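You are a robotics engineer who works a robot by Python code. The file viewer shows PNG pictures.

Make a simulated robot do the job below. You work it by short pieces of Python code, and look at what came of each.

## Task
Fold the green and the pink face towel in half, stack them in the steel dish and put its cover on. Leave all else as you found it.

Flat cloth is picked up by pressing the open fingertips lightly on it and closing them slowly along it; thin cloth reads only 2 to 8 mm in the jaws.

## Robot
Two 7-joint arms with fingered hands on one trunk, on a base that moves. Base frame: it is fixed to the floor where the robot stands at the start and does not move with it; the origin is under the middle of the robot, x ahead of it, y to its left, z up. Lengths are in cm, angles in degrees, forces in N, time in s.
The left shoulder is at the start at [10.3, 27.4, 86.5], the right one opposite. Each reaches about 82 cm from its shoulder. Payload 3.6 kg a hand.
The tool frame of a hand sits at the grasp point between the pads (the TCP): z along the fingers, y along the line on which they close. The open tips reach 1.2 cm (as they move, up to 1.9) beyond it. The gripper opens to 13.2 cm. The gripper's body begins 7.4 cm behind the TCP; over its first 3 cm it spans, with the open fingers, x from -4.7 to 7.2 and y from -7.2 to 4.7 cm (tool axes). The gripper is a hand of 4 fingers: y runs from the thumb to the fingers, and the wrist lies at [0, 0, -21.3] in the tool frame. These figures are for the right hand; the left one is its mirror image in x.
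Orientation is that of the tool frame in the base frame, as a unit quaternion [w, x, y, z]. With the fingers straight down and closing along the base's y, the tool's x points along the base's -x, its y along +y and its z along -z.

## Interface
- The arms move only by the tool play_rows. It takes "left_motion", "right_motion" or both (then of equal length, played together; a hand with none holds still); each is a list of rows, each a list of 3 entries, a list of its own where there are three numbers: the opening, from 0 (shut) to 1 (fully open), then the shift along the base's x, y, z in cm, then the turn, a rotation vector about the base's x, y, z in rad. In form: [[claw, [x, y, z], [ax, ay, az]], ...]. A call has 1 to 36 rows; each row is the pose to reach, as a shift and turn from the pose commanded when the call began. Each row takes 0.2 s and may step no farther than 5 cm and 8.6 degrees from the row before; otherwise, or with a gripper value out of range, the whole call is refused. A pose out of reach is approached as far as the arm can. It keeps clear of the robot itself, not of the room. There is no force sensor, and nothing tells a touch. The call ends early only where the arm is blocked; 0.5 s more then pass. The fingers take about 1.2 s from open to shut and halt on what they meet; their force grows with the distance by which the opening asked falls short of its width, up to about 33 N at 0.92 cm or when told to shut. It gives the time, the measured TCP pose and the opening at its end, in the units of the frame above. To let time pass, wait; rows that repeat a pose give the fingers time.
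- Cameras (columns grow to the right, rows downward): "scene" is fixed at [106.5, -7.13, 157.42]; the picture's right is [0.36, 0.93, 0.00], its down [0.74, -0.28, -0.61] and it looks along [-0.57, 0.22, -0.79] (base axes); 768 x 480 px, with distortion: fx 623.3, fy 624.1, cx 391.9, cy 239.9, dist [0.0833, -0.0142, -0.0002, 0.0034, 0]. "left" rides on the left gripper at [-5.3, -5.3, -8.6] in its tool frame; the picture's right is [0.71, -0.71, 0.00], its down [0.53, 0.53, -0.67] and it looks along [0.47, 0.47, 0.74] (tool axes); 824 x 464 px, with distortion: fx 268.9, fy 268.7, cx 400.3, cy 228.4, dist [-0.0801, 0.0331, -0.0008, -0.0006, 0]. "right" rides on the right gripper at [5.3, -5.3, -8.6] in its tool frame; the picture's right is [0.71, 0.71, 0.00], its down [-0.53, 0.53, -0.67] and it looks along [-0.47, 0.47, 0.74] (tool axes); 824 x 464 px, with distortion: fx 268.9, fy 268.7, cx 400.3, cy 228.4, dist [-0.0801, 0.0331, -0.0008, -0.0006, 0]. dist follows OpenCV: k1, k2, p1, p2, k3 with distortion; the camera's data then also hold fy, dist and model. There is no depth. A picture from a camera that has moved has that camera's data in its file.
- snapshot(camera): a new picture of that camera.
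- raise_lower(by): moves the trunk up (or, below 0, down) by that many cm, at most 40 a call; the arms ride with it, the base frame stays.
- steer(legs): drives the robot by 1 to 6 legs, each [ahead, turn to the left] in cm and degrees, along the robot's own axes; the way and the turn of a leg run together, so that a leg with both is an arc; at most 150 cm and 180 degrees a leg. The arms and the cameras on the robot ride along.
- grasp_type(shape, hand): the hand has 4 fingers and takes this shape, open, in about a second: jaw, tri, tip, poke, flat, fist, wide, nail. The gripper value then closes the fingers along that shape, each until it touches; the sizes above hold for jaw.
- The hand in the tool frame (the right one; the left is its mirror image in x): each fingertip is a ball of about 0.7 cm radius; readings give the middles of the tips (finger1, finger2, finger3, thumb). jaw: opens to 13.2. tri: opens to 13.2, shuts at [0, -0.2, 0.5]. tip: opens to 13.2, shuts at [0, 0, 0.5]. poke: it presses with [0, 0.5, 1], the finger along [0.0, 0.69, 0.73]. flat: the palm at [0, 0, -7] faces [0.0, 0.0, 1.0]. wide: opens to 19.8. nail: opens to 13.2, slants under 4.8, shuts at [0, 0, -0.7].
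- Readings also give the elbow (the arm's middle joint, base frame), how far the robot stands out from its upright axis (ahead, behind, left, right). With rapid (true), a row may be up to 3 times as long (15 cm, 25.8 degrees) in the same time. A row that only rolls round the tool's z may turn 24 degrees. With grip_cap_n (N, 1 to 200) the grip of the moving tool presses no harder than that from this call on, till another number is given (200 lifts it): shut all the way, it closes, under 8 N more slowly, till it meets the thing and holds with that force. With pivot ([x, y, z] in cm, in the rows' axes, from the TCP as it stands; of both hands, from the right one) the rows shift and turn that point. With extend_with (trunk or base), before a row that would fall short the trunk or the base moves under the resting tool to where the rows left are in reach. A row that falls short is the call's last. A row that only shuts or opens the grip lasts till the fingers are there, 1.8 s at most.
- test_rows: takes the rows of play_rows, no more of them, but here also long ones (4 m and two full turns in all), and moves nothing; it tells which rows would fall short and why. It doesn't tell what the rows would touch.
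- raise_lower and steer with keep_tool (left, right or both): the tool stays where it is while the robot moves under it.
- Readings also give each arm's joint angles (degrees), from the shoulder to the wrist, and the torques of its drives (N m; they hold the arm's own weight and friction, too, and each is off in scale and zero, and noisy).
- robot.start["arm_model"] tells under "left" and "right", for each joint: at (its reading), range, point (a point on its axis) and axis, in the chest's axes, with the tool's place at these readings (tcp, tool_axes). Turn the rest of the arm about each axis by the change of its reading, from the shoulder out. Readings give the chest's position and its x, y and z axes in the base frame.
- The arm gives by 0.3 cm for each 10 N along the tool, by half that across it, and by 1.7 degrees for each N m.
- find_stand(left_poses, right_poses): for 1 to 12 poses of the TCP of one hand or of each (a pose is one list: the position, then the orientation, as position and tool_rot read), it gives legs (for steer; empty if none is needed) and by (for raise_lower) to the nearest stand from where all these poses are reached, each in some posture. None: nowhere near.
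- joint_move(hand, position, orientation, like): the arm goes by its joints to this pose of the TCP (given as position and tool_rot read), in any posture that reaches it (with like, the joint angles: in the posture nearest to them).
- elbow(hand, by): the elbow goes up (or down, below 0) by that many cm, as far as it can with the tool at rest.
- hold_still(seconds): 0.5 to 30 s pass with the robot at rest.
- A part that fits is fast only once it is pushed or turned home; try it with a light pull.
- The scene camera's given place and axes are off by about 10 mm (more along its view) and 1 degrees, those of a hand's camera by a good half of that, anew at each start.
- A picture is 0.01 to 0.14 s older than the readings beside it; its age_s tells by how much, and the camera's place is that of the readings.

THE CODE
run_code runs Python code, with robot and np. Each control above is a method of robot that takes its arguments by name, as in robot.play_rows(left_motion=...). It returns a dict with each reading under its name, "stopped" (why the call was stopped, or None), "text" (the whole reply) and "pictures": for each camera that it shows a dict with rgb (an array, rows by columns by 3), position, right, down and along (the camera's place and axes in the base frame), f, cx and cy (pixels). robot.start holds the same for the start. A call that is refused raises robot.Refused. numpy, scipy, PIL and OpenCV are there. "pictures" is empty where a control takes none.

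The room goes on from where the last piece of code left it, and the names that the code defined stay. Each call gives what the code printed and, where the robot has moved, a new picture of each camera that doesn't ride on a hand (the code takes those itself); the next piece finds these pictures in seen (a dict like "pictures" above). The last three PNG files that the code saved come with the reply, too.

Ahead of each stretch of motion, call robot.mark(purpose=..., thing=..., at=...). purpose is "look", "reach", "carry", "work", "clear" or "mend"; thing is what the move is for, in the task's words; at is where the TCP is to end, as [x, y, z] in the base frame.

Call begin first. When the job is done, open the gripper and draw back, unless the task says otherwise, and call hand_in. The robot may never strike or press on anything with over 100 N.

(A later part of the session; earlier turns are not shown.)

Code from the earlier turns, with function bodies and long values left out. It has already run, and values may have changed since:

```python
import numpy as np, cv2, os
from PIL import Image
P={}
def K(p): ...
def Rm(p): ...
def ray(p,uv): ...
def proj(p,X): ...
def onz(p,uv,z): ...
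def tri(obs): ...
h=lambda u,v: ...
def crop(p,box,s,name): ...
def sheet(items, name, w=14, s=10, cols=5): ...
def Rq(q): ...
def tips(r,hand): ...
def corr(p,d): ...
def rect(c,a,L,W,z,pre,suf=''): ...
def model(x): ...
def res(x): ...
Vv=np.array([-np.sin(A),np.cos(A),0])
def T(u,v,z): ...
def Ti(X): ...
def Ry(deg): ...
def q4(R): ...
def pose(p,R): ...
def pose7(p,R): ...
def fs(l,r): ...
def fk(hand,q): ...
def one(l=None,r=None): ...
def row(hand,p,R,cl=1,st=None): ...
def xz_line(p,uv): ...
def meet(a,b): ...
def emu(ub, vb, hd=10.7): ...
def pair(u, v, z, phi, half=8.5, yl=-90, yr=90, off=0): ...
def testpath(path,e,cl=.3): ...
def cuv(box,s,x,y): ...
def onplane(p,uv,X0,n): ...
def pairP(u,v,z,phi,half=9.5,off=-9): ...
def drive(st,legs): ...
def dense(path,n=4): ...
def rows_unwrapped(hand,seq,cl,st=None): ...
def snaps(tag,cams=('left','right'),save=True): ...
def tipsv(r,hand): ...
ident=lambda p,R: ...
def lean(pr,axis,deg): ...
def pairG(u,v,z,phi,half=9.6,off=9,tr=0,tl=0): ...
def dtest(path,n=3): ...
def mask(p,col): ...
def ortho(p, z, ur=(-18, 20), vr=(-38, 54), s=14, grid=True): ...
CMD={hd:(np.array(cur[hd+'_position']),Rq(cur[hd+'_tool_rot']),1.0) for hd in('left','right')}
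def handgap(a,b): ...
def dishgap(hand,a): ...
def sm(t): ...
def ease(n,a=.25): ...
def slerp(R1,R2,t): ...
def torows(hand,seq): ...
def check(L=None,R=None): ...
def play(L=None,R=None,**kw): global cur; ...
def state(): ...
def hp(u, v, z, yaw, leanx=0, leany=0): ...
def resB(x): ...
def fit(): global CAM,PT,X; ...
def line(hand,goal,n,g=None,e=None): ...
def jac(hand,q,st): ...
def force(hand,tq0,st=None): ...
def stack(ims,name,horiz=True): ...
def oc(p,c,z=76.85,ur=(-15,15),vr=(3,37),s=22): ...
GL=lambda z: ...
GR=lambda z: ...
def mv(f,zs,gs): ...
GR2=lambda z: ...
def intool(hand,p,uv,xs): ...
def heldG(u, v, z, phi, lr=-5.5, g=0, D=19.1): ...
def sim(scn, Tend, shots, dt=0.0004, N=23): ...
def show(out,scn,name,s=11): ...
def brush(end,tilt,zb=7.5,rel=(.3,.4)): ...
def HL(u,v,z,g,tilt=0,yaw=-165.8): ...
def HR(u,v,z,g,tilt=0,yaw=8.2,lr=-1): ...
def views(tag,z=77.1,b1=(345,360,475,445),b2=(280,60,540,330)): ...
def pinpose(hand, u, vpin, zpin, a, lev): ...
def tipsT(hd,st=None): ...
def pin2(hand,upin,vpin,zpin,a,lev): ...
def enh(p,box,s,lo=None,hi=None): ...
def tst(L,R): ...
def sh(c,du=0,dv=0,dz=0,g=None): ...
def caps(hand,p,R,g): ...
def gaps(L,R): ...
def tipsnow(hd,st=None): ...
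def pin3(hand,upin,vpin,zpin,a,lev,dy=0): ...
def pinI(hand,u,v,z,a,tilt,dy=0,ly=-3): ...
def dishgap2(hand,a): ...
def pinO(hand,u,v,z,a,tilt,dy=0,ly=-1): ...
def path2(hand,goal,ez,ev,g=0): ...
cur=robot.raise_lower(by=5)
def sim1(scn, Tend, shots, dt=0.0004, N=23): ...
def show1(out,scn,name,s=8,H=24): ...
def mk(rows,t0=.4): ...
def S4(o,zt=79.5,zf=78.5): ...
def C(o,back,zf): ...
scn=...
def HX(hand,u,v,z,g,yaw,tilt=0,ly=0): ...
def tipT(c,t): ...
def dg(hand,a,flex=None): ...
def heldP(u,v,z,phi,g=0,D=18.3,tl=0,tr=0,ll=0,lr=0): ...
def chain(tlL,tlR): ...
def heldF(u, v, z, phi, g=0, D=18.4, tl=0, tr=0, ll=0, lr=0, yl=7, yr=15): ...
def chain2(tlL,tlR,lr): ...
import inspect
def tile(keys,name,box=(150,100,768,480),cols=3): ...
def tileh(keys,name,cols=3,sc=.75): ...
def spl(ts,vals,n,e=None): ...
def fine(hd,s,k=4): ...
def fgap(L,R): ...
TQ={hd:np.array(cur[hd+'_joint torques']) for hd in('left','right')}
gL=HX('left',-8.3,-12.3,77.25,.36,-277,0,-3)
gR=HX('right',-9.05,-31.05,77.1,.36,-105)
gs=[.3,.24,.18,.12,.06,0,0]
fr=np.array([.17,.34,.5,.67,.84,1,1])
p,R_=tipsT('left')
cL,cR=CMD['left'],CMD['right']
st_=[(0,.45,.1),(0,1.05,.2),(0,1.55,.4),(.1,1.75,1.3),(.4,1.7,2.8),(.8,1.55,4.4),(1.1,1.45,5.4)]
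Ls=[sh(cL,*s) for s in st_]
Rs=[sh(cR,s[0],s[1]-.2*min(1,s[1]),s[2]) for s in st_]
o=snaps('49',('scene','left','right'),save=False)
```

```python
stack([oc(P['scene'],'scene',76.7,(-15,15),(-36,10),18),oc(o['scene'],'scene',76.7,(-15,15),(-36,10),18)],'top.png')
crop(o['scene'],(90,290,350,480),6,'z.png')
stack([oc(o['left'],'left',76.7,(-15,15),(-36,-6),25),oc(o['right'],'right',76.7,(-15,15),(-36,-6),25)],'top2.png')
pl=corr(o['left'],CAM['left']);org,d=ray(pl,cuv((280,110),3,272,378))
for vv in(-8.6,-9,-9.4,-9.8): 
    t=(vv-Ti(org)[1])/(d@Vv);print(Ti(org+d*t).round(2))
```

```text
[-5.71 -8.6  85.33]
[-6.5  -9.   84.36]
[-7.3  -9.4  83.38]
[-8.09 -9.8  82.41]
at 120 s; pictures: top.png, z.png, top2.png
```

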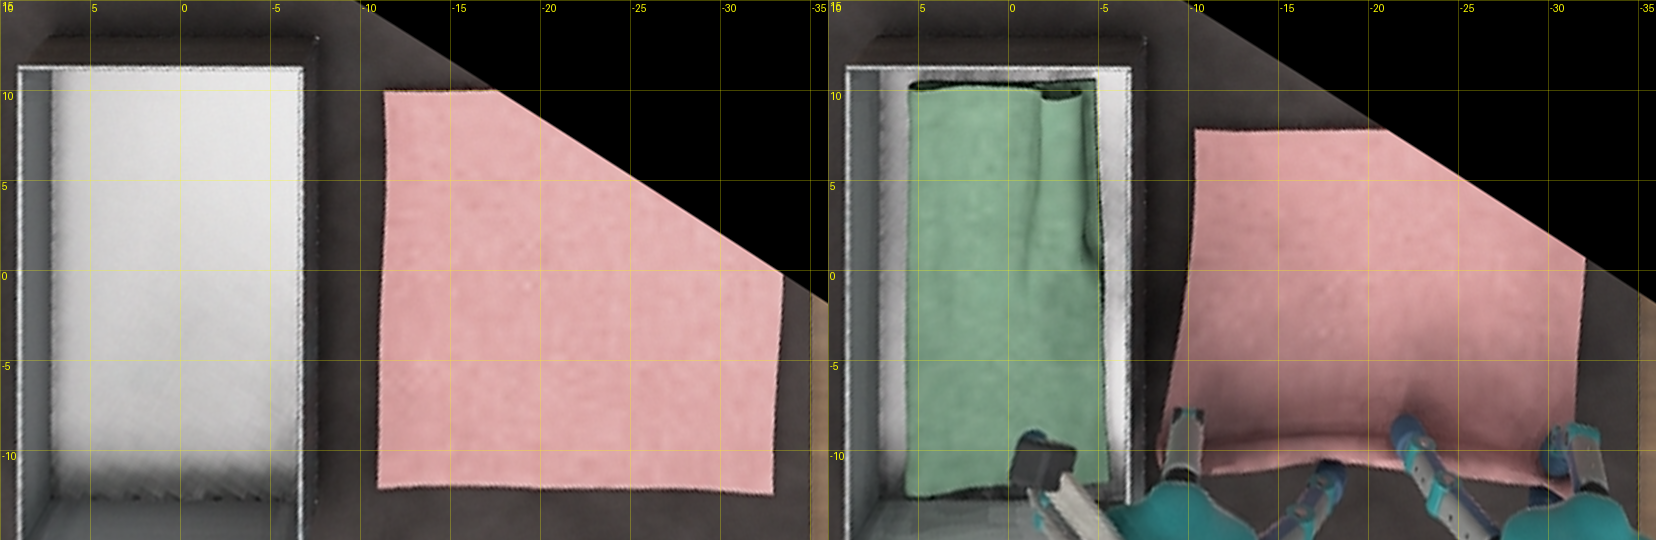

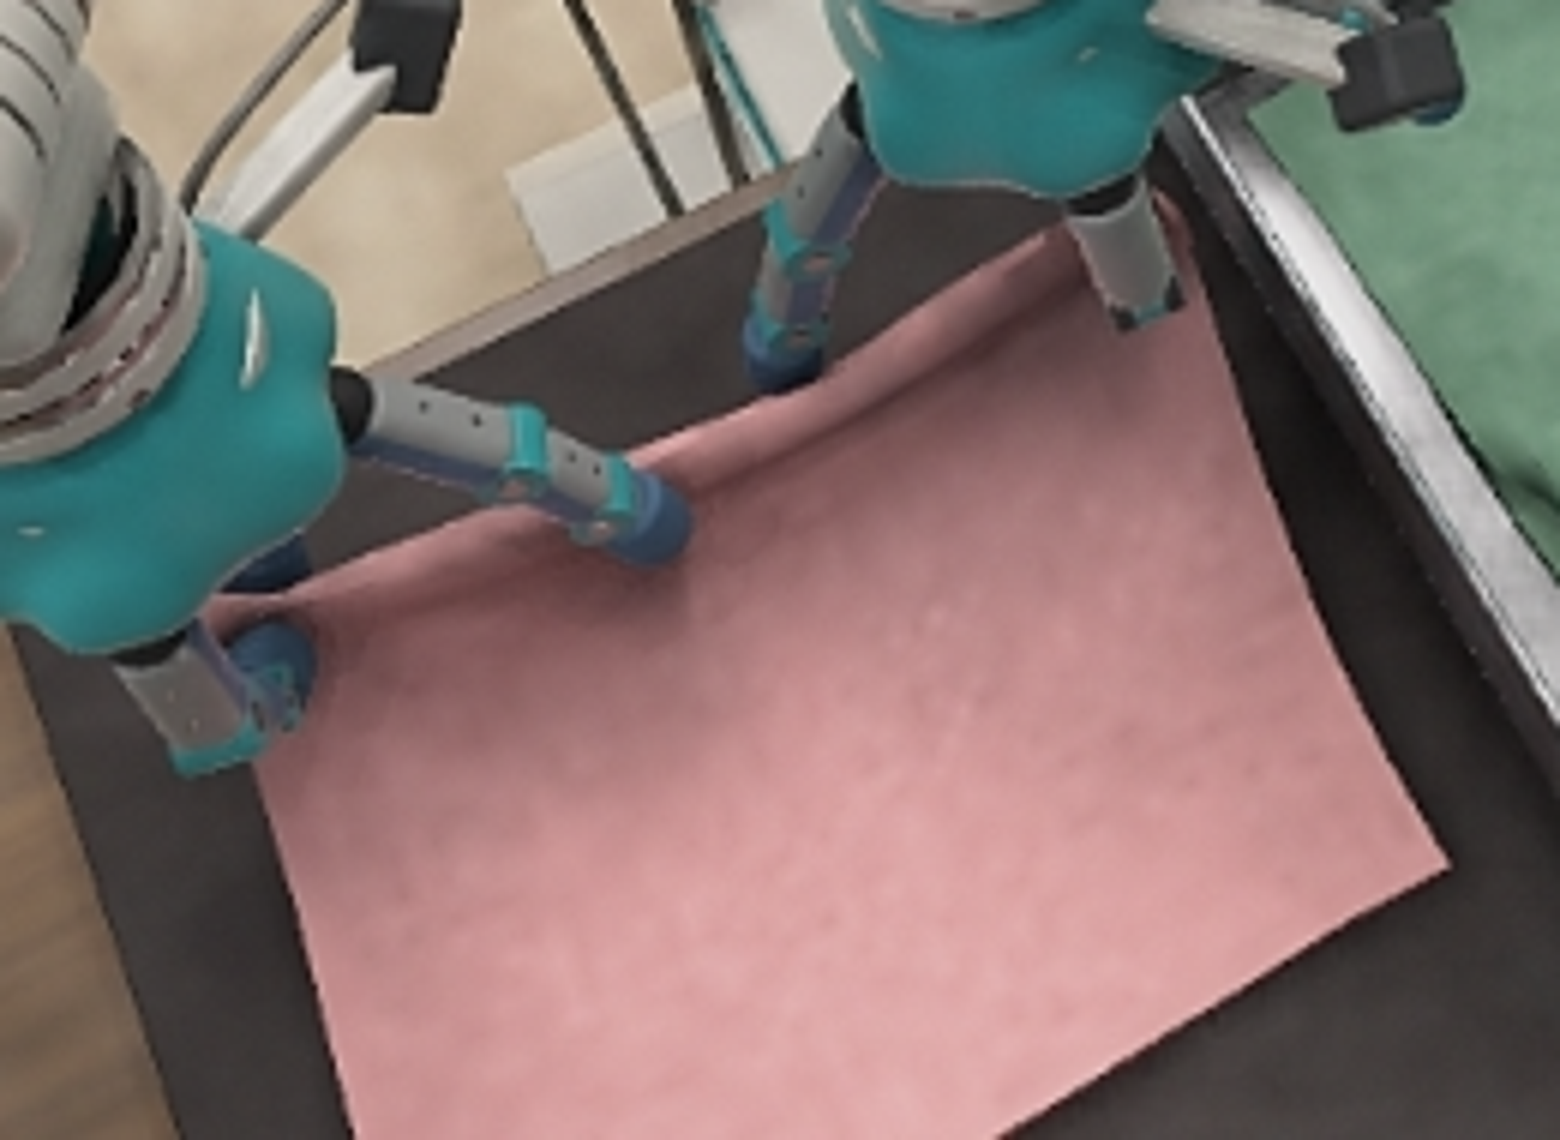

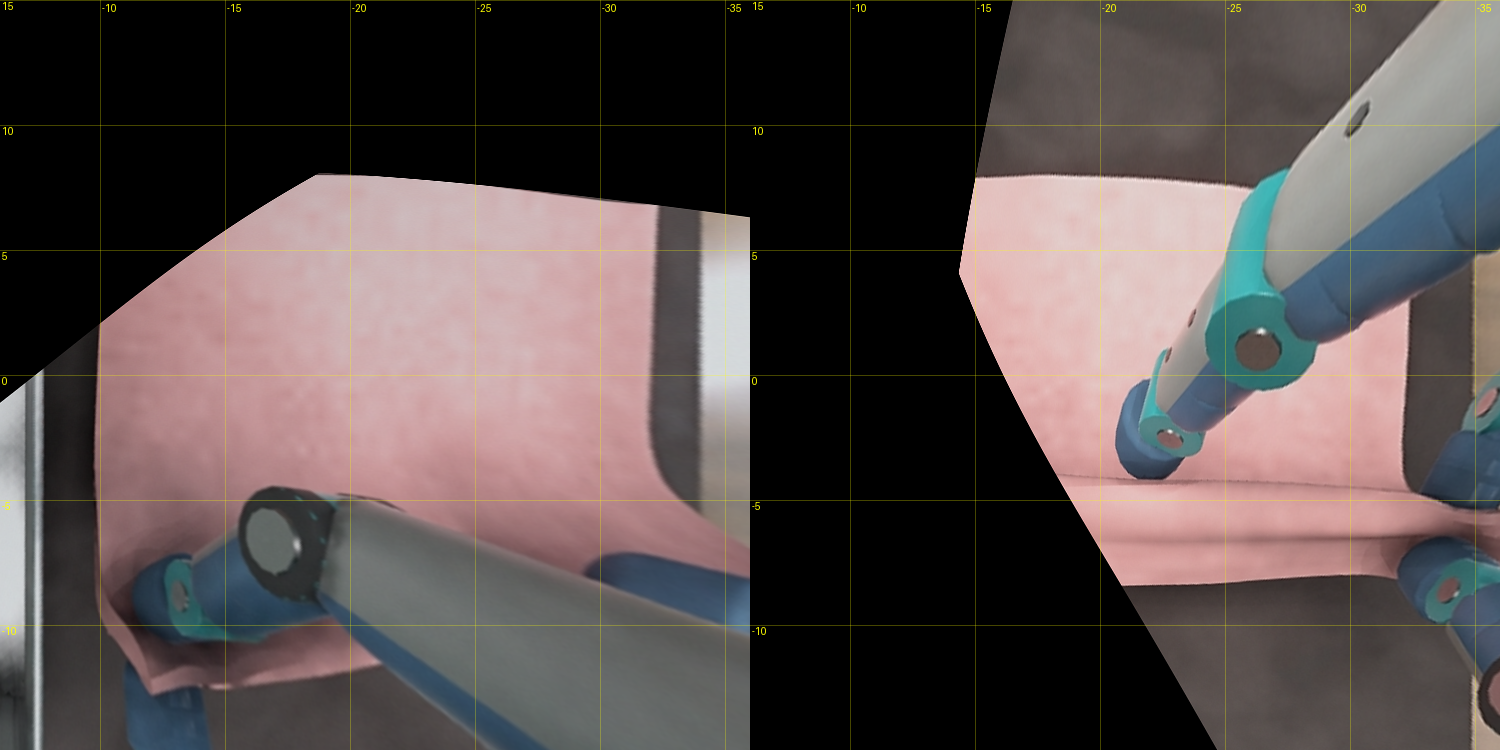

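```python
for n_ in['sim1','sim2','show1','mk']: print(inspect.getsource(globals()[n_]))
tileh(['right%d'%i for i in range(37,43)]+['left%d'%i for i in range(37,43)],'t3.png')
for i in range(36,45): print(i,Ti(P['right%d'%i]['position']).round(1),np.round(P['right%d'%i]['along'],2))
```

```text
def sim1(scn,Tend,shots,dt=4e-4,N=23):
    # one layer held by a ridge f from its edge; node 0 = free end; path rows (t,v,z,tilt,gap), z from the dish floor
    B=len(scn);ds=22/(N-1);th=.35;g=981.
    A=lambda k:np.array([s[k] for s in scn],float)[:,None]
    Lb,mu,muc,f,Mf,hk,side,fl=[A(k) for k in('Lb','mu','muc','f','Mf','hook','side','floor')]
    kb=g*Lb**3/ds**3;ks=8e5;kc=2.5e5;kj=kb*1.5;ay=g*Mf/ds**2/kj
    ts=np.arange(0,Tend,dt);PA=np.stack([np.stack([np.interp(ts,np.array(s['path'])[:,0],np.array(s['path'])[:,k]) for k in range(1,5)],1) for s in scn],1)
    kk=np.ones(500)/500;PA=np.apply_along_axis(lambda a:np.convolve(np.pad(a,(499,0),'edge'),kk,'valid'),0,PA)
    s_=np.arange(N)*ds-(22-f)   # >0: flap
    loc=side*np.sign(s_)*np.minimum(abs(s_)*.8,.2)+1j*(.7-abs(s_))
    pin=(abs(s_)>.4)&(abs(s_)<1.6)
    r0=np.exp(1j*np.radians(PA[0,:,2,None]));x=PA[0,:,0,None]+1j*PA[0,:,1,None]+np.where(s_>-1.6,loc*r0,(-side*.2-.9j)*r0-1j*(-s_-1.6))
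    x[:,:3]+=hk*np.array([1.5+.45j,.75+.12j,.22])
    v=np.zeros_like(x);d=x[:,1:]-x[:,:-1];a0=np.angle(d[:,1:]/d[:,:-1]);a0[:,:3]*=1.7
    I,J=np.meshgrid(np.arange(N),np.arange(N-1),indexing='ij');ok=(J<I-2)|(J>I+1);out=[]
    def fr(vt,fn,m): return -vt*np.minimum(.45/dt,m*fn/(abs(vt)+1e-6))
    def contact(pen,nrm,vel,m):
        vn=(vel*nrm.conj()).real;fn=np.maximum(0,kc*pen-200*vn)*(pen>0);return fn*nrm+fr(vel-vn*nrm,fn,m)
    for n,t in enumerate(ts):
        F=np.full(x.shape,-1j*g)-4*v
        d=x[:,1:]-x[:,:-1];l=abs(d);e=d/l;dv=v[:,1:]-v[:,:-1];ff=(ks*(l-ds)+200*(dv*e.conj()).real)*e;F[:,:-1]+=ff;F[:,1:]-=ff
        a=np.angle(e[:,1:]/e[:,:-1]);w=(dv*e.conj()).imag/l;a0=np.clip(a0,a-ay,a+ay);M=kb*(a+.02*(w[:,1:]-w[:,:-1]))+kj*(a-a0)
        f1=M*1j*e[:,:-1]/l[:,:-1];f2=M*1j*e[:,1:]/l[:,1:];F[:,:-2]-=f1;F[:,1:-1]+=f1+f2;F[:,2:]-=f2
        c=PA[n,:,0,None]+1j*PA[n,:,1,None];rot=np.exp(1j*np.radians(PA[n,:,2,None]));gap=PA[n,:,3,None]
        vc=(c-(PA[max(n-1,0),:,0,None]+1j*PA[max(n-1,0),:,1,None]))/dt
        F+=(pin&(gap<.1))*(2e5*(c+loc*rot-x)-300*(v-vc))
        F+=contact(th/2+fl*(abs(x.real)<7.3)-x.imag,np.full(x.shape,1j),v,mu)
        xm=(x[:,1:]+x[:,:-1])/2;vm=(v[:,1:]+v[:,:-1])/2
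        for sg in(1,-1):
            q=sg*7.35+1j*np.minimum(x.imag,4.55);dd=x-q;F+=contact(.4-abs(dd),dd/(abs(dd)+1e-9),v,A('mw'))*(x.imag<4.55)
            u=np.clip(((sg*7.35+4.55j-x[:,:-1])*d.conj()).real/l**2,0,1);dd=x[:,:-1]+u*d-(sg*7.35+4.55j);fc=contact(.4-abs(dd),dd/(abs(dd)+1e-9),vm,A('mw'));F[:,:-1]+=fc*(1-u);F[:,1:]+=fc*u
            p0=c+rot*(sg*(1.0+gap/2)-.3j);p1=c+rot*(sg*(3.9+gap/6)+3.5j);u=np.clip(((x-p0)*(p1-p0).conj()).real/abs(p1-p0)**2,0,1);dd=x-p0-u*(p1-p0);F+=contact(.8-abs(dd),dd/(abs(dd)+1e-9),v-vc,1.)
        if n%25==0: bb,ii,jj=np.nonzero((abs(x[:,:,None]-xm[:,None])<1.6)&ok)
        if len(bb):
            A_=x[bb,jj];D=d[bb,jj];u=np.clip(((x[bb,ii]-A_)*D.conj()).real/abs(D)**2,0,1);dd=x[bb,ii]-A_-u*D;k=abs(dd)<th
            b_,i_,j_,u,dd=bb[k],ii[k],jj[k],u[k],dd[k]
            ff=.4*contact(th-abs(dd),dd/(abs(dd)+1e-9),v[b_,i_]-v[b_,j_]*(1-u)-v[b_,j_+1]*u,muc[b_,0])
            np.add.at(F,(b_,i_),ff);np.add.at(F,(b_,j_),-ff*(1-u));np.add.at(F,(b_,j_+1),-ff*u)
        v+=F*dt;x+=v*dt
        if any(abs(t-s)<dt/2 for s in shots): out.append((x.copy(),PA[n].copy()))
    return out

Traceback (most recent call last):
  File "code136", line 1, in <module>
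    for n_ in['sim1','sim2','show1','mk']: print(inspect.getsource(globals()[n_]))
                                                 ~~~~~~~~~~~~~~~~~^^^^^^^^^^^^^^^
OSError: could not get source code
at 120 s; pictures: none, as the robot has not moved
```

```python
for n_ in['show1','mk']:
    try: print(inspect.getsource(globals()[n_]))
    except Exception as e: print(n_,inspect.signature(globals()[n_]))
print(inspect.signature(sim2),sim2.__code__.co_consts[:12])
tileh(['right%d'%i for i in range(37,43)]+['left%d'%i for i in range(37,43)],'t3.png')
for i in range(36,45):
    out=[]
    for c,sx in(('right',1),('left',-1)):
        p=P[c+'%d'%i];Rc=Rm(p);Rt=np.array([[.707,sx*.707,0],[-sx*.527,.527,-.667],[-sx*.471,.471,.745]]).T
        if c=='left': Rt=np.array([[.707,-.707,0],[.527,.527,-.667],[.471,.471,.745]]).T
        Rw_=Rc@np.linalg.inv(Rt);tcp=np.array(p['position'])-Rw_@np.array([sx*5.3,-5.3,-8.6]);z=Rw_[:,2]
        out.append(f"{Ti(tcp).round(1)} tilt {np.degrees(np.arcsin(z@Vv)):.0f}")
    print(i,out)
print(scn[0] if 'scn' in globals() else None)
```

```text
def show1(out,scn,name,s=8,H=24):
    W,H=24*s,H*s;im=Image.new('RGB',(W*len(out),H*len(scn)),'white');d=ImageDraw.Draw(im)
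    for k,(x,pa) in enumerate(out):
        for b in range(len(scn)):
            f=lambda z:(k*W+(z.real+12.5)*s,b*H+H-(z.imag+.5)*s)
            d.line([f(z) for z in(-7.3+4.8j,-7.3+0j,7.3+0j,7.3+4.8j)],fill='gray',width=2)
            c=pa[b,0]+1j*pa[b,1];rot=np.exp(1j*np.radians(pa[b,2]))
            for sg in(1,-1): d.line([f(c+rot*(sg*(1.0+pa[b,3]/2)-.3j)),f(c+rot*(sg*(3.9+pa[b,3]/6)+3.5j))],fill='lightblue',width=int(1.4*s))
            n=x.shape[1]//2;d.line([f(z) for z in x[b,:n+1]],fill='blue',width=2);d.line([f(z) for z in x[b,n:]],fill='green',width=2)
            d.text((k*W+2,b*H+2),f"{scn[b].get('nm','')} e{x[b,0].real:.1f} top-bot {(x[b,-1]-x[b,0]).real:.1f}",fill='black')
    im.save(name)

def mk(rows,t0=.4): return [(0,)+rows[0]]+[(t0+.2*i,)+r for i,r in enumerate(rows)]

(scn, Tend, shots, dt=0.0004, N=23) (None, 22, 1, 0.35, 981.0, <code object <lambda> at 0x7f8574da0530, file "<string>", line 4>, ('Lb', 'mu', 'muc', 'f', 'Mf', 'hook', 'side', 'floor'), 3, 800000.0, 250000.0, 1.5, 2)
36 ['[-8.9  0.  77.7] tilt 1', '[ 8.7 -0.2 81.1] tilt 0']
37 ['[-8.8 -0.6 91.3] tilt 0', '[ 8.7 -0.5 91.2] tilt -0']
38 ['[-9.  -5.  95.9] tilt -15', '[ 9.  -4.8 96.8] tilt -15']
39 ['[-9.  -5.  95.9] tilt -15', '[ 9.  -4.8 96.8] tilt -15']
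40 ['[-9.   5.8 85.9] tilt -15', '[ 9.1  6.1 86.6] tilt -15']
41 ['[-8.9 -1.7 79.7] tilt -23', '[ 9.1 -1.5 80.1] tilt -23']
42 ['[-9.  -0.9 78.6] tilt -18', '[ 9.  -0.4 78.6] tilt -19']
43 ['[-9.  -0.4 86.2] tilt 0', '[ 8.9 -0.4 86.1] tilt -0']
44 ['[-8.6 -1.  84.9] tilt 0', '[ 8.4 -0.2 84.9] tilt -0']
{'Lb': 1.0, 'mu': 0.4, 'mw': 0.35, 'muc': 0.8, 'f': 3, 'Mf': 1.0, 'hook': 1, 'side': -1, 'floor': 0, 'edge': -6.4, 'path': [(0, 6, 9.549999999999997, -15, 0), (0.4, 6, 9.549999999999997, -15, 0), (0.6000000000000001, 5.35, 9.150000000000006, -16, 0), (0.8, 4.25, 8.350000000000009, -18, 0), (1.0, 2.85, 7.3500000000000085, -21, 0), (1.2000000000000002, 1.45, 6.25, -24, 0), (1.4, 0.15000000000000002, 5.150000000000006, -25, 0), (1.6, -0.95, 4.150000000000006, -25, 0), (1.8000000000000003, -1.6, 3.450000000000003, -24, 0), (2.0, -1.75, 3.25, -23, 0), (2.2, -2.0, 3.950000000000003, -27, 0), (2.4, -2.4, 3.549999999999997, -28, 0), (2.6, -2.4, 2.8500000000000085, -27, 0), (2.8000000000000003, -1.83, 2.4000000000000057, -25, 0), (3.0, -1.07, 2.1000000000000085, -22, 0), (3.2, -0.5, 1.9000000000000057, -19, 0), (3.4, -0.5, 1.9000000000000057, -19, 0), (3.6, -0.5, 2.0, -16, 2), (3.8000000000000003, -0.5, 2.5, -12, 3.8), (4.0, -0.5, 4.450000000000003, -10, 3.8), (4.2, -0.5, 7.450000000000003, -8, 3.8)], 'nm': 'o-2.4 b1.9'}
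at 120 s; pictures: t3.png
```

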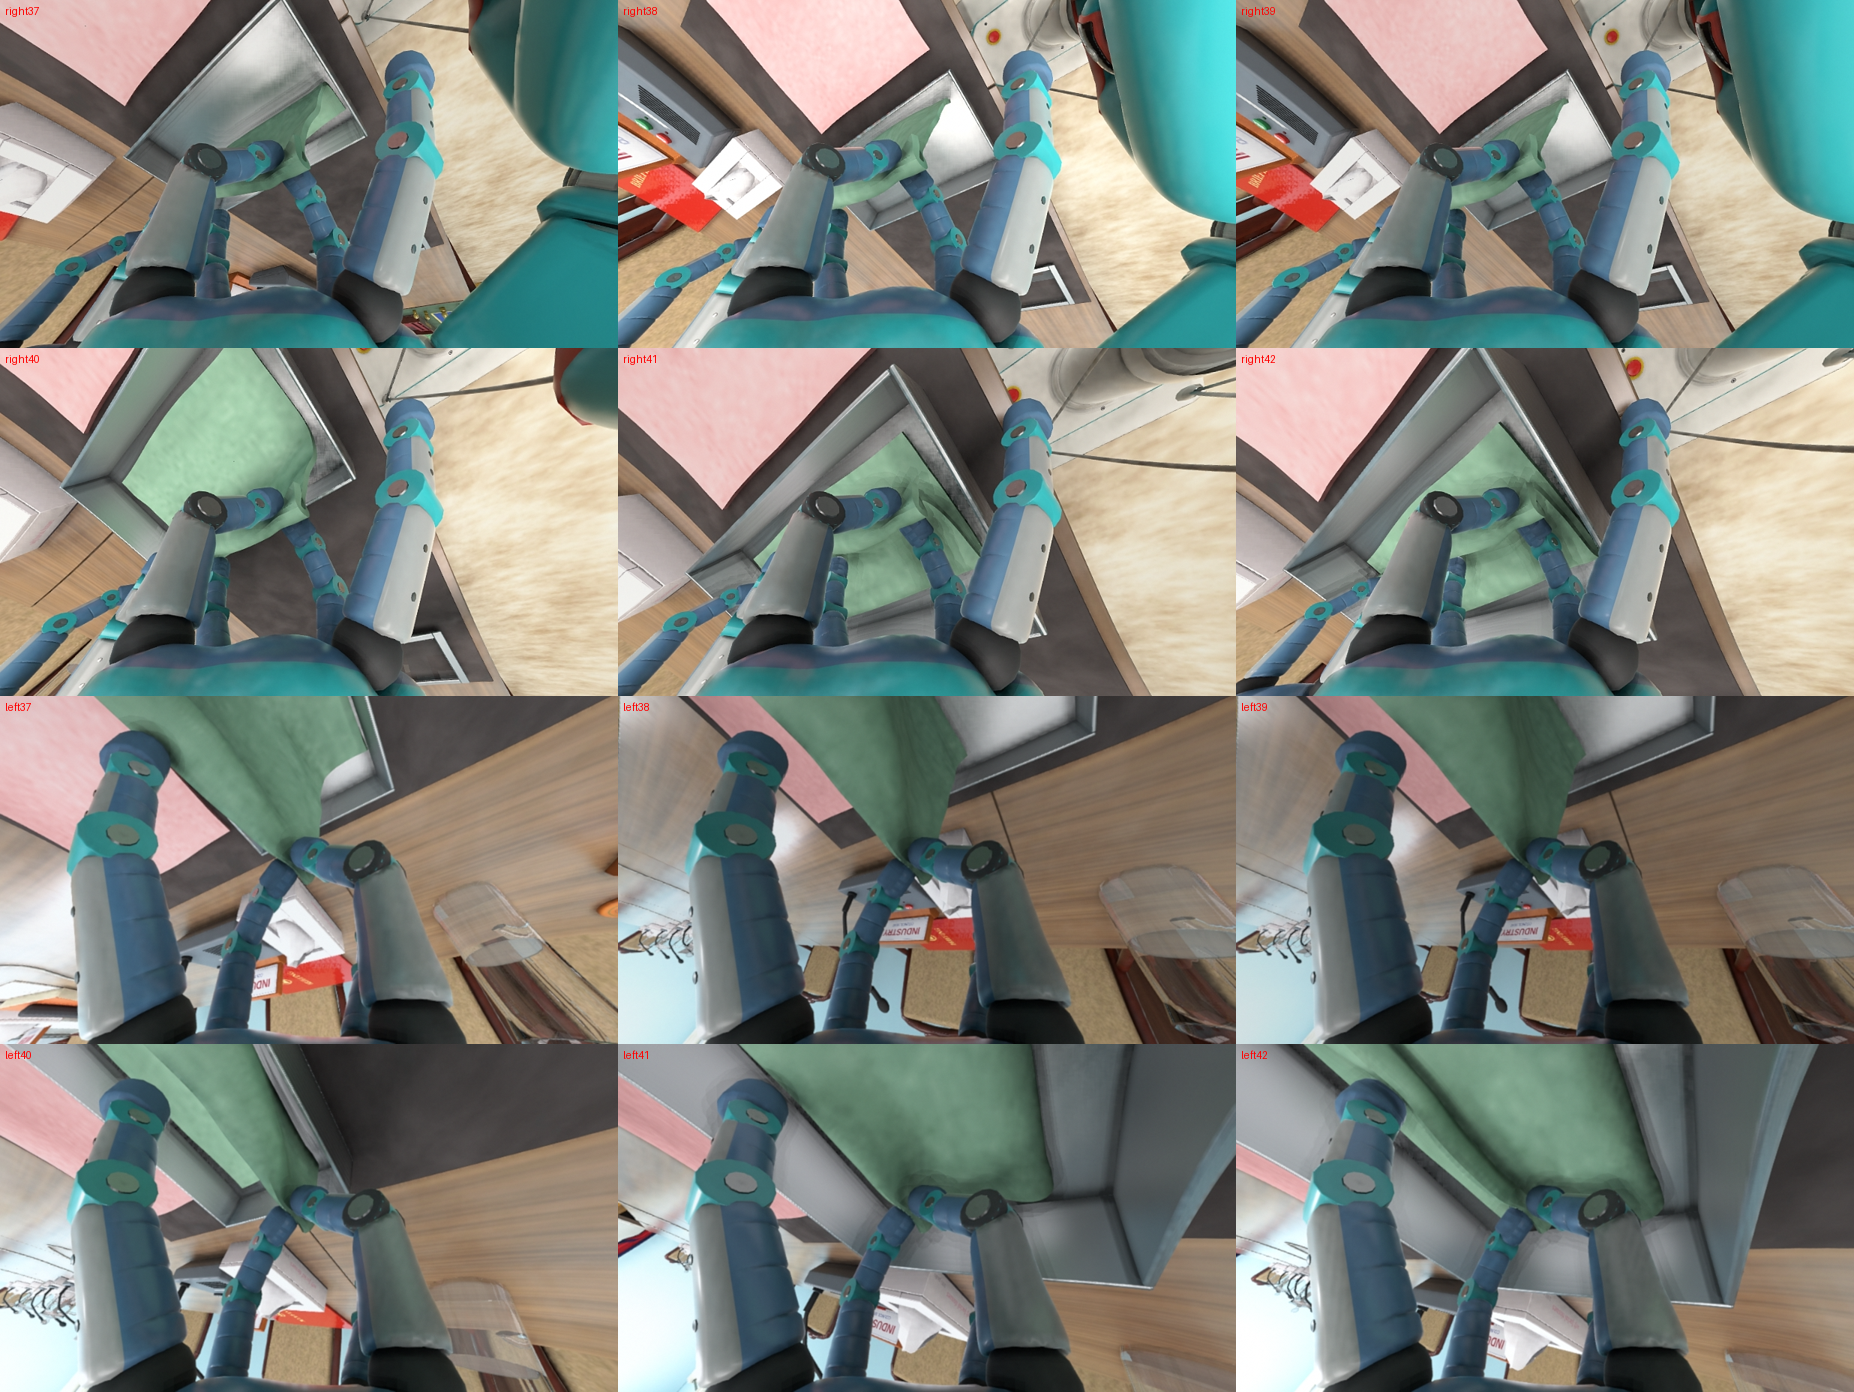

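```python
def pairseq(ts,W,n,e=None,**kw):
    a=spl(ts,W,n,e);S=[heldP(q[0],q[1],q[2],q[3],0,q[4],q[5],q[6],q[7],q[8]) for q in a]
    return [s[0] for s in S],[s[1] for s in S]
for zt in(99.5,100.5,101.5):
  for tl_,tr_ in((0,0),(-10,5),(-15,10)):
    W=[(-7.57,-19.78,82.43,-1.2,19.2,0,0,-3,0),(-5.5,-19.9,88,3,18.7,0,0,-2,0),(-3,-19.3,94,15,18.6,0,0,0,0),(-1,-17.5,zt-2.3,39,18.6,tl_/3,tr_/3,0,0),(-.3,-13.5,zt-.3,67,18.6,tl_*.7,tr_*.7,0,0),(-.3,-8.5,zt,88,18.6,tl_,tr_,0,0),(-.3,-5.5,zt,90,18.6,tl_,tr_,0,0)]
    Ls,Rs=pairseq([0,.15,.33,.53,.72,.9,1],W,20,ease(20,.15))
    print(zt,tl_,tr_,np.round(gaps(Ls,Rs),1));tst(Ls,Rs)
```

```text
99.5 0 0 [2.1 2.1]
every row is in reach
99.5 -10 5 [2.1 2.1]
every row is in reach
99.5 -15 10 [2.1 2.1]
every row is in reach
100.5 0 0 [2.1 2.1]
every row is in reach
100.5 -10 5 [2.1 2.1]
every row is in reach
100.5 -15 10 [2.1 2.1]
every row is in reach
101.5 0 0 [2.1 2.1]
every row is in reach
101.5 -10 5 [2.1 2.1]
every row is in reach
101.5 -15 10 [2.1 2.1]
every row is in reach
at 120 s; pictures: scene
```

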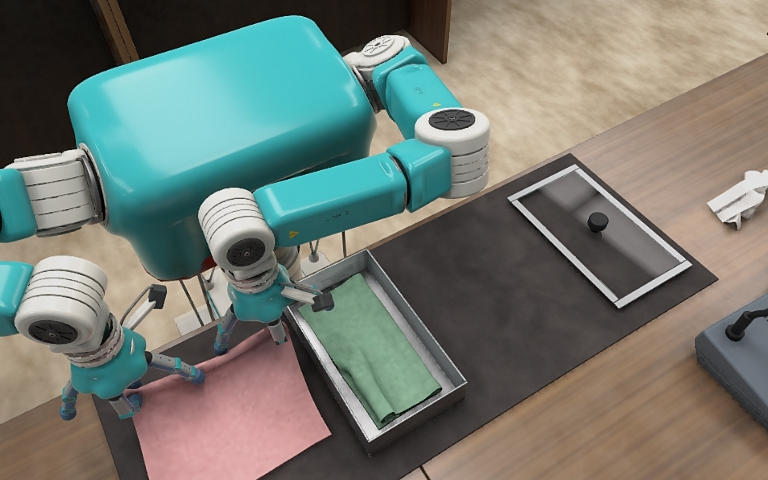

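```python
zt=100.7;tl_,tr_=-5,0
W=[(-7.57,-19.78,82.43,-1.6,19.2,0,0,-3,0),(-5.2,-19.9,88,2.5,18.7,0,0,-2,0),(-2.6,-19.3,94,14,18.6,0,0,0,0),(-.8,-17.3,zt-2.2,39,18.6,tl_/3,tr_/3,0,0),(-.3,-13.3,zt-.3,66,18.6,tl_*.7,tr_*.7,0,0),(-.3,-8.4,zt,87,18.6,tl_,tr_,0,0),(-.3,-5.5,zt,90,18.6,tl_,tr_,0,0)]
Ls,Rs=pairseq([0,.14,.31,.51,.70,.89,1],W,21,ease(21,.15))
check(Ls,Rs);print(Ti(Ls[0][0]),Ti(CMD['left'][0]),Ti(Rs[0][0]),Ti(CMD['right'][0]))
robot.mark(purpose='carry',thing='pink face towel',at=list(map(float,Rs[-1][0])))
play(Ls,Rs)
o=snaps('50',('scene','left','right'),save=False)
stack([Image.fromarray(o['left']['rgb']),Image.fromarray(o['right']['rgb'])],'hands.png',False)
crop(o['scene'],(200,180,480,480),4,'z.png')
```

```text
left step 2.1 7.9 dish gap [2.1 3.  4.7 6.5 8.4 9.  9.  9.  9.  9.  9.  9.  9.  9.  9.  9.  9.  9.
 9.  9.  9. ]
right step 2.49 7.9 dish gap [9 9 9 9 9 9 9 9 9 9 9 9 9 9 9 9 9 9 9 9 9]
hand gap [2.5 2.4 2.2 2.1 2.1 2.1 2.1 2.1 2.1 2.1 2.1 2.1 2.1 2.1 2.1 2.1 2.1 2.1
 2.1 2.1 2.1]
every row is in reach
[ -7.05 -10.26  83.11] [ -7.2  -10.25  82.5 ] [ -7.51 -29.37  83.11] [ -7.95 -29.4   82.35]
t 124.5 stopped None
left [ -9.64  -5.72 100.73] err [ 0.   -0.22  0.03] [-0.11  0.26  0.02] gap 1.26 
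  tips [[-7.5, -0.08, 0.41], [0.0, 0.62, 0.17], [7.46, -0.05, 0.44], [0.0, -1.02, 0.26]] 
  tq [10.33, 4.23, 4.54, -2.79, 0.1, -0.07, 0.06] q [143.5, 33.5, -73.4, 81.0, 132.3, -97.3, -8.9]
right [  9.    -5.46 100.85] err [-0.    0.04  0.15] [-0.11  0.12 -0.11] gap 1.5 
  tips [[7.58, 0.08, 0.45], [-0.01, 0.57, 0.11], [-7.52, 0.0, 0.29], [-0.04, -0.94, 0.28]] 
  tq [13.26, 6.43, 2.32, -1.78, 0.04, 0.01, -0.03] q [138.3, 21.5, -86.4, 31.9, 120.6, -112.5, -32.7]
at 125 s; pictures: scene, hands.png, z.png
```

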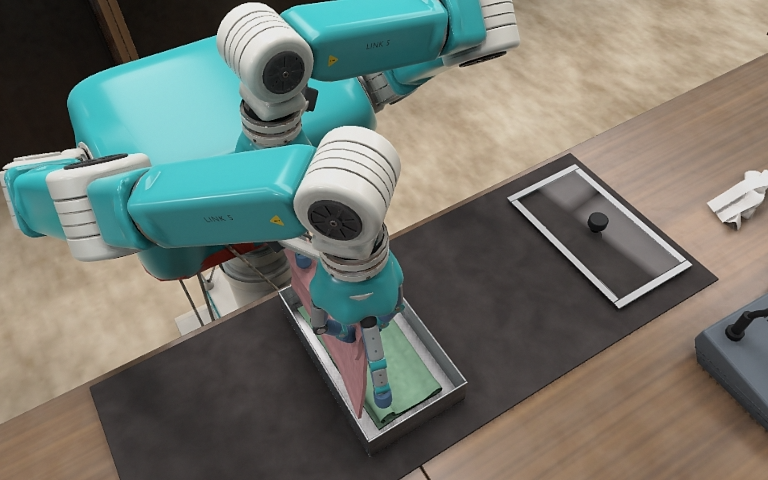

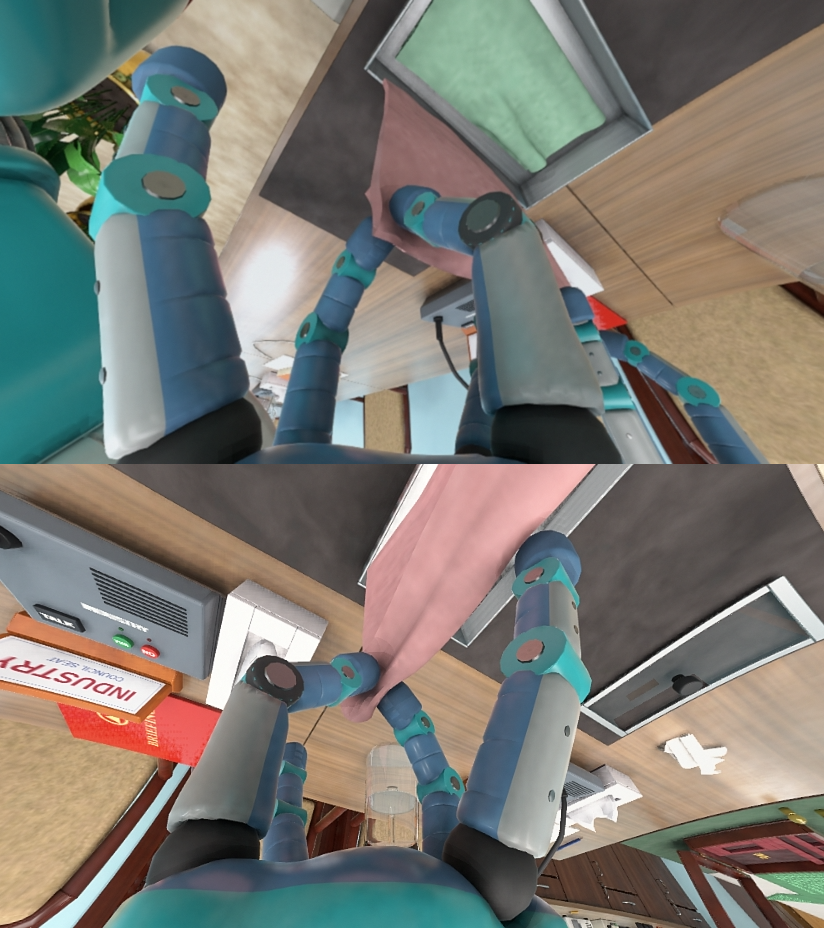

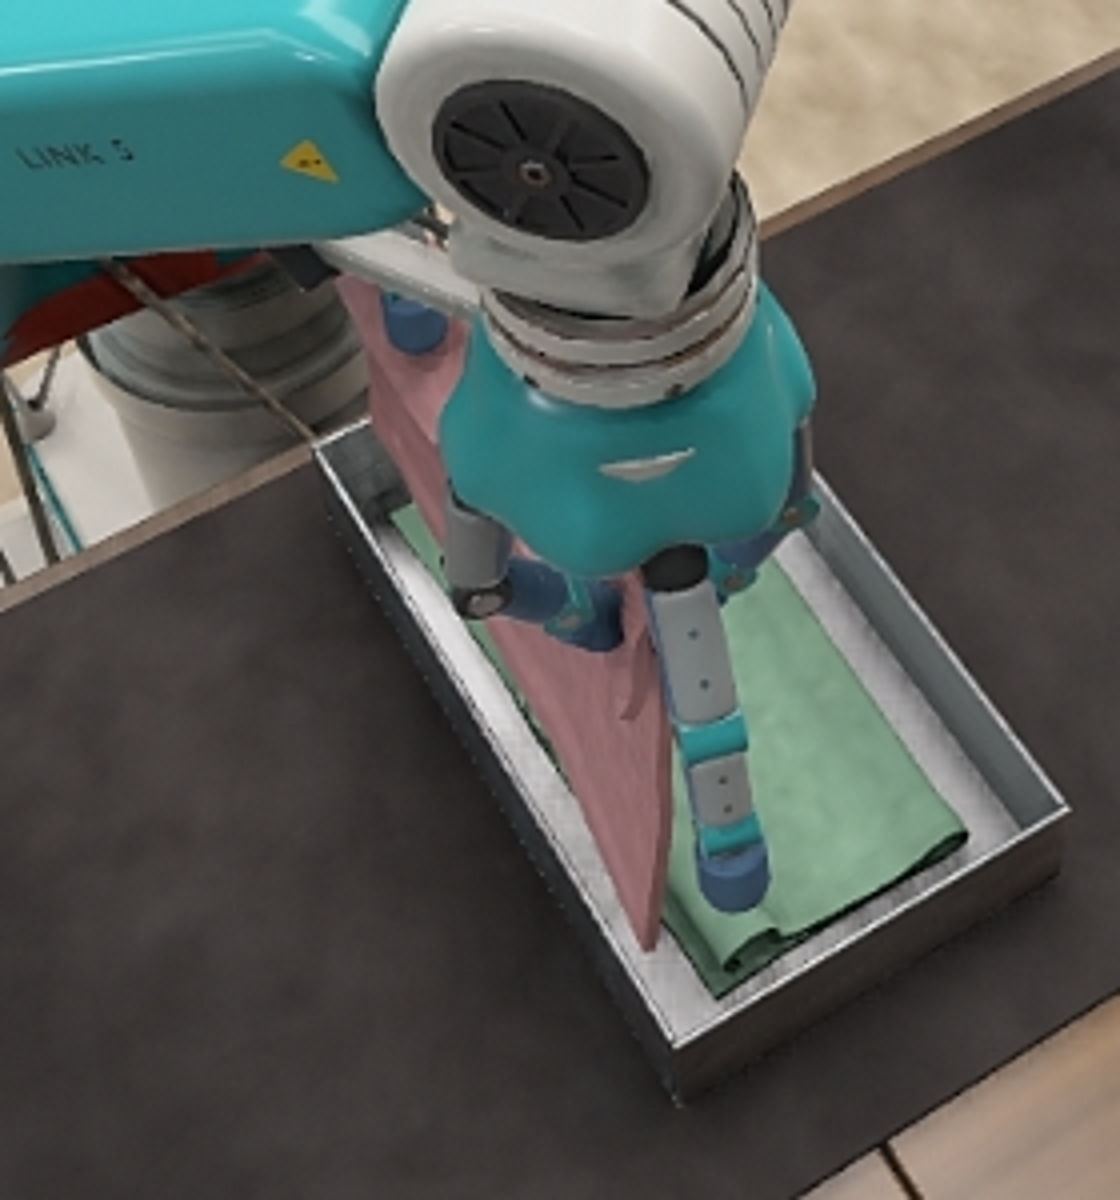

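```python
pc={c:corr(o[c],CAM[c]) for c in o}
stack([enh(o['left'],(350,40,570,260),4,20,230),enh(o['right'],(320,0,540,220),4,20,240)],'z.png')
X,e=tri([(pc['scene'],cuv((200,180),4,650,948)),(pc['right'],(367,104))]);print('far',Ti(X),e)
for z in(80.5,81.5,82,82.5,83.5): print(z,'near',Ti(onz(pc['left'],(385,80),z)).round(2),'far scene',Ti(onz(pc['scene'],cuv((200,180),4,650,948),z)).round(2),'edge',Ti(onz(pc['left'],(470,150),z)).round(2),Ti(onz(pc['scene'],cuv((200,180),4,490,640),z)).round(2))
crop(o['scene'],(280,230,400,430),7,'z2.png')
```

```text
far [10.43 -7.25 83.23] [0.3215649227188169, 0.321564922718819]
80.5 near [-10.92  -7.19  80.5 ] far scene [ 9.43 -6.45 80.5 ] edge [ 0.94 -6.84 80.5 ] [-2.98 -5.6  80.5 ]
81.5 near [-11.03  -6.9   81.5 ] far scene [ 9.81 -6.63 81.5 ] edge [ 0.4  -6.56 81.5 ] [-2.43 -5.78 81.5 ]
82 near [-11.09  -6.75  82.  ] far scene [10.   -6.71 82.  ] edge [ 0.14 -6.42 82.  ] [-2.16 -5.88 82.  ]
82.5 near [-11.14  -6.6   82.5 ] far scene [10.19 -6.8  82.5 ] edge [-0.13 -6.28 82.5 ] [-1.89 -5.97 82.5 ]
83.5 near [-11.25  -6.31  83.5 ] far scene [10.58 -6.98 83.5 ] edge [-0.67 -6.   83.5 ] [-1.35 -6.16 83.5 ]
at 125 s; pictures: z.png, z2.png
```

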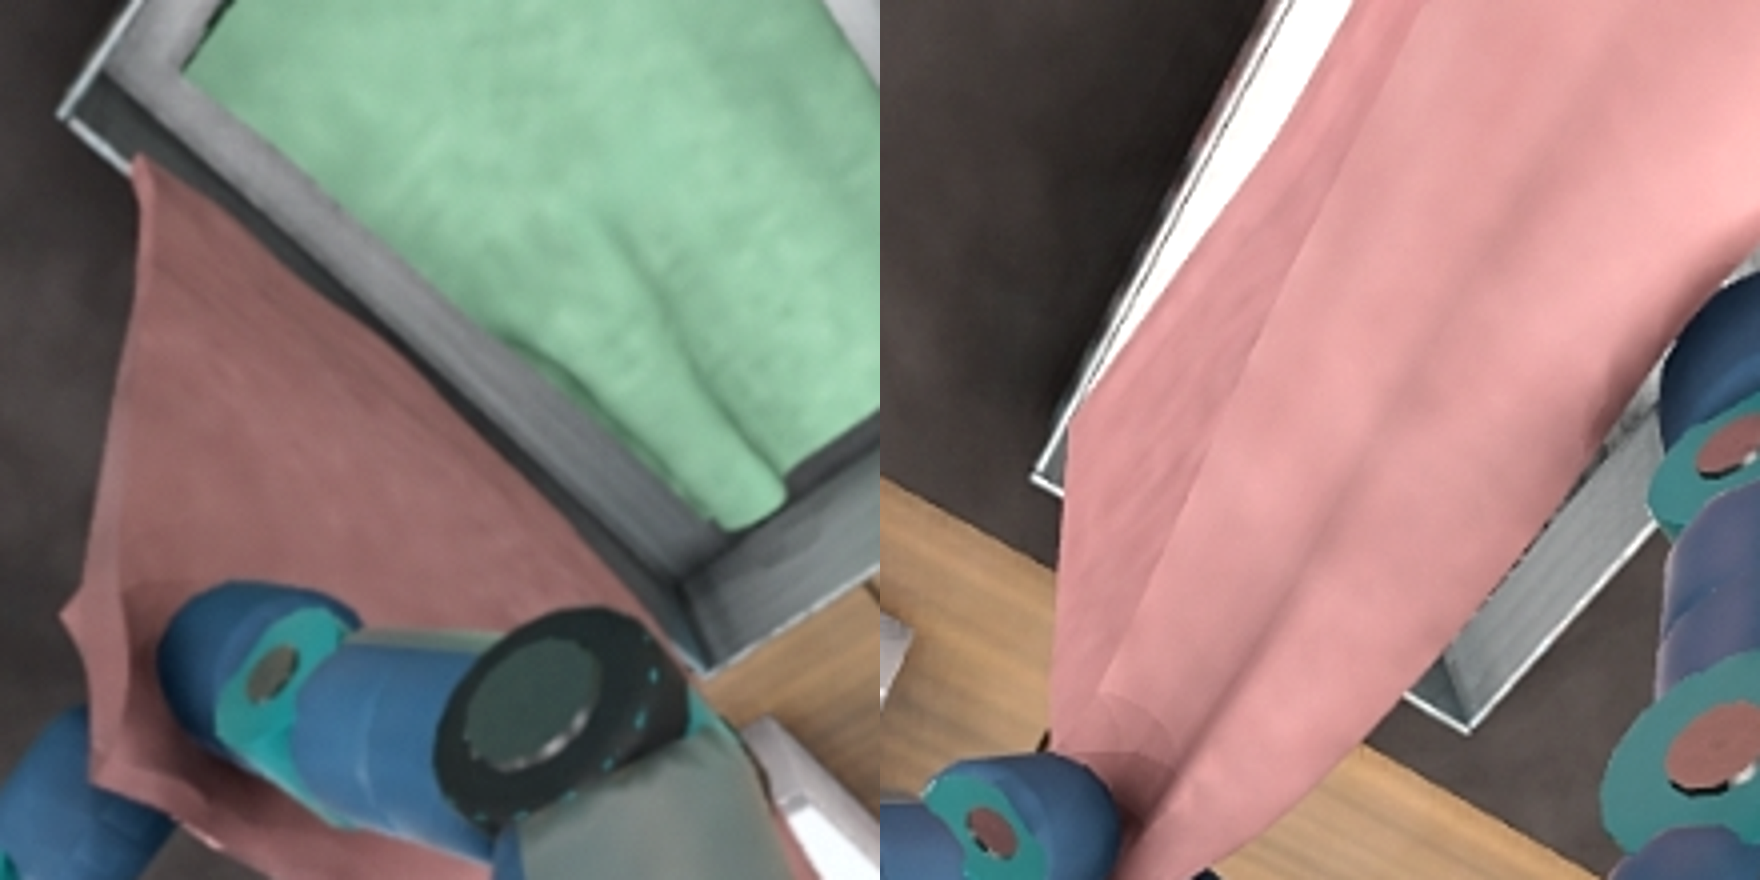

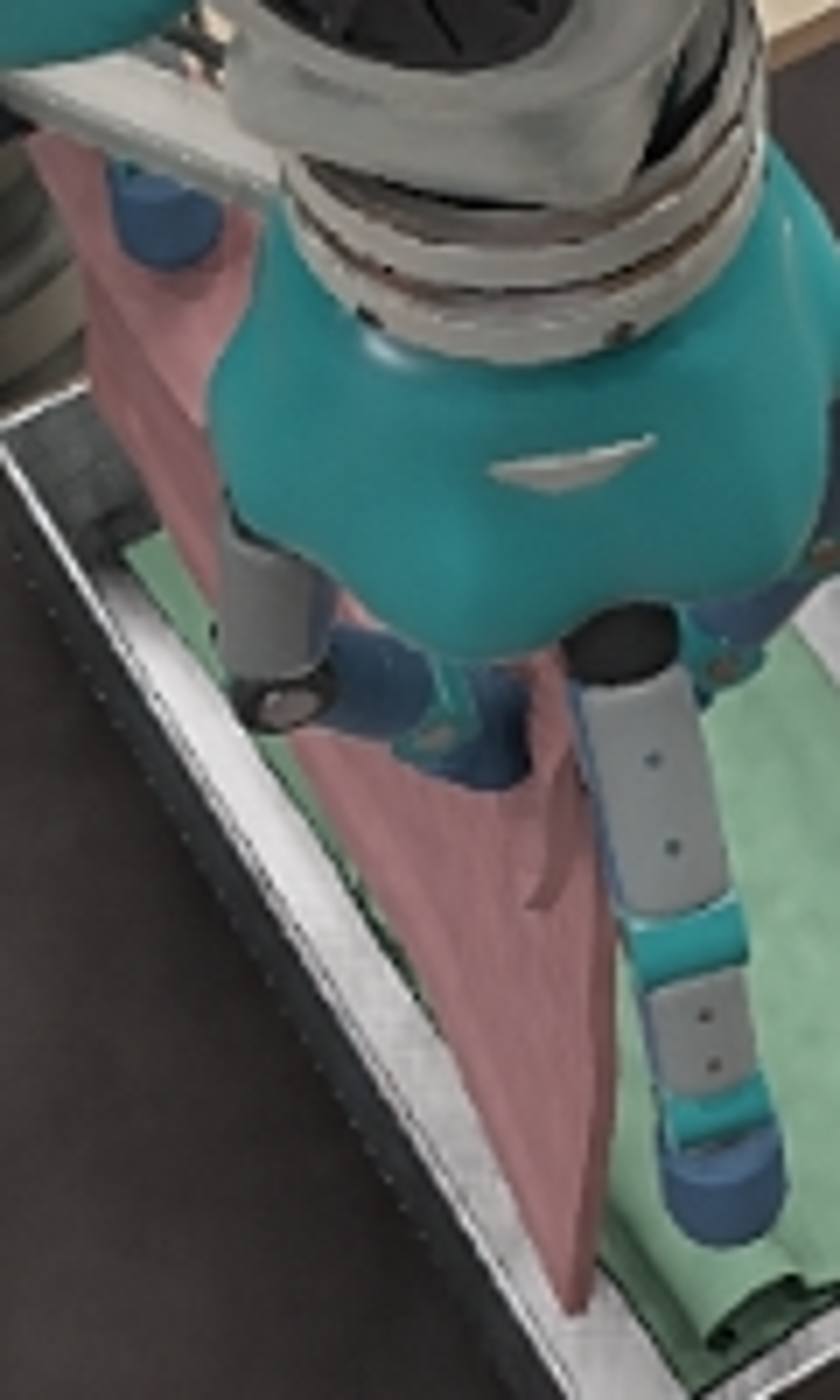

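```python
X,e=tri([(pc['scene'],cuv((280,230),7,572,1315)),(pc['right'],cuv((320,0),4,190,428))]);print('far',Ti(X),e)
X,e=tri([(pc['scene'],cuv((280,230),7,92,395)),(pc['left'],cuv((350,40),4,138,157))]);print('near',Ti(X),e)
X,e=tri([(pc['scene'],cuv((280,230),7,530,908)),(pc['right'],cuv((320,0),4,220,692))]);print('flap?',Ti(X),e)
# rim corners as a check of the cameras
print(Ti(onz(pc['left'],cuv((350,40),4,60,115),81.33)),Ti(onz(pc['left'],cuv((350,40),4,706,672),81.33)),Ti(onz(pc['right'],cuv((320,0),4,152,480),81.33)),Ti(onz(pc['right'],cuv((320,0),4,588,733),81.33)))
def lay(rows,D=18.6,u=-.3):
    S=[heldP(u,r[0],r[1],90,0,D,r[2],r[3]) for r in rows];return [s[0] for s in S],[s[1] for s in S]
for trr in(0,4,8,12,16):
  for v_,z_ in((1,92),(3,89.5),(5,88),(6.5,87.3)):
    L_,R_=lay([(v_,z_,-5,trr)]);r=robot.test_rows(left_motion=torows('left',L_),right_motion=torows('right',R_))['text']
    print(trr,v_,z_,r.split('\n')[0][:110])
```

```text
far [10.55 -7.28 83.4 ] [0.18008563403928515, 0.18008563403928665]
near [-11.22  -5.95  83.66] [0.32089299433634744, 0.32089299433634977]
flap? [ 9.46 -6.38 96.06] [0.24736271438280744, 0.24736271438280633]
[-13.05  -7.34  81.33] [12.47 -7.21 81.33] [12.88 -7.59 81.33] [12.86  7.23 81.33]
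0 1 92 every row is in reach
0 3 89.5 every row is in reach
0 5 88 right hand would fall short: row 1 (row 1: the arm would meet the robot's body; short by 3.6 cm and 0.0 degree
0 6.5 87.3 right hand would fall short: row 1 (row 1: the arm would meet the robot's body; short by 6.5 cm and 0.0 degree
4 1 92 every row is in reach
4 3 89.5 every row is in reach
4 5 88 right hand would fall short: row 1 (row 1: the arm would meet the robot's body; short by 0.6 cm and 0.0 degree
4 6.5 87.3 right hand would fall short: row 1 (row 1: the arm would meet the robot's body; short by 3.7 cm and 1.0 degree
8 1 92 every row is in reach
8 3 89.5 every row is in reach
8 5 88 every row is in reach
8 6.5 87.3 every row is in reach
12 1 92 every row is in reach
12 3 89.5 every row is in reach
12 5 88 every row is in reach
12 6.5 87.3 every row is in reach
16 1 92 every row is in reach
16 3 89.5 every row is in reach
16 5 88 every row is in reach
16 6.5 87.3 every row is in reach
at 126 s; pictures: scene
```

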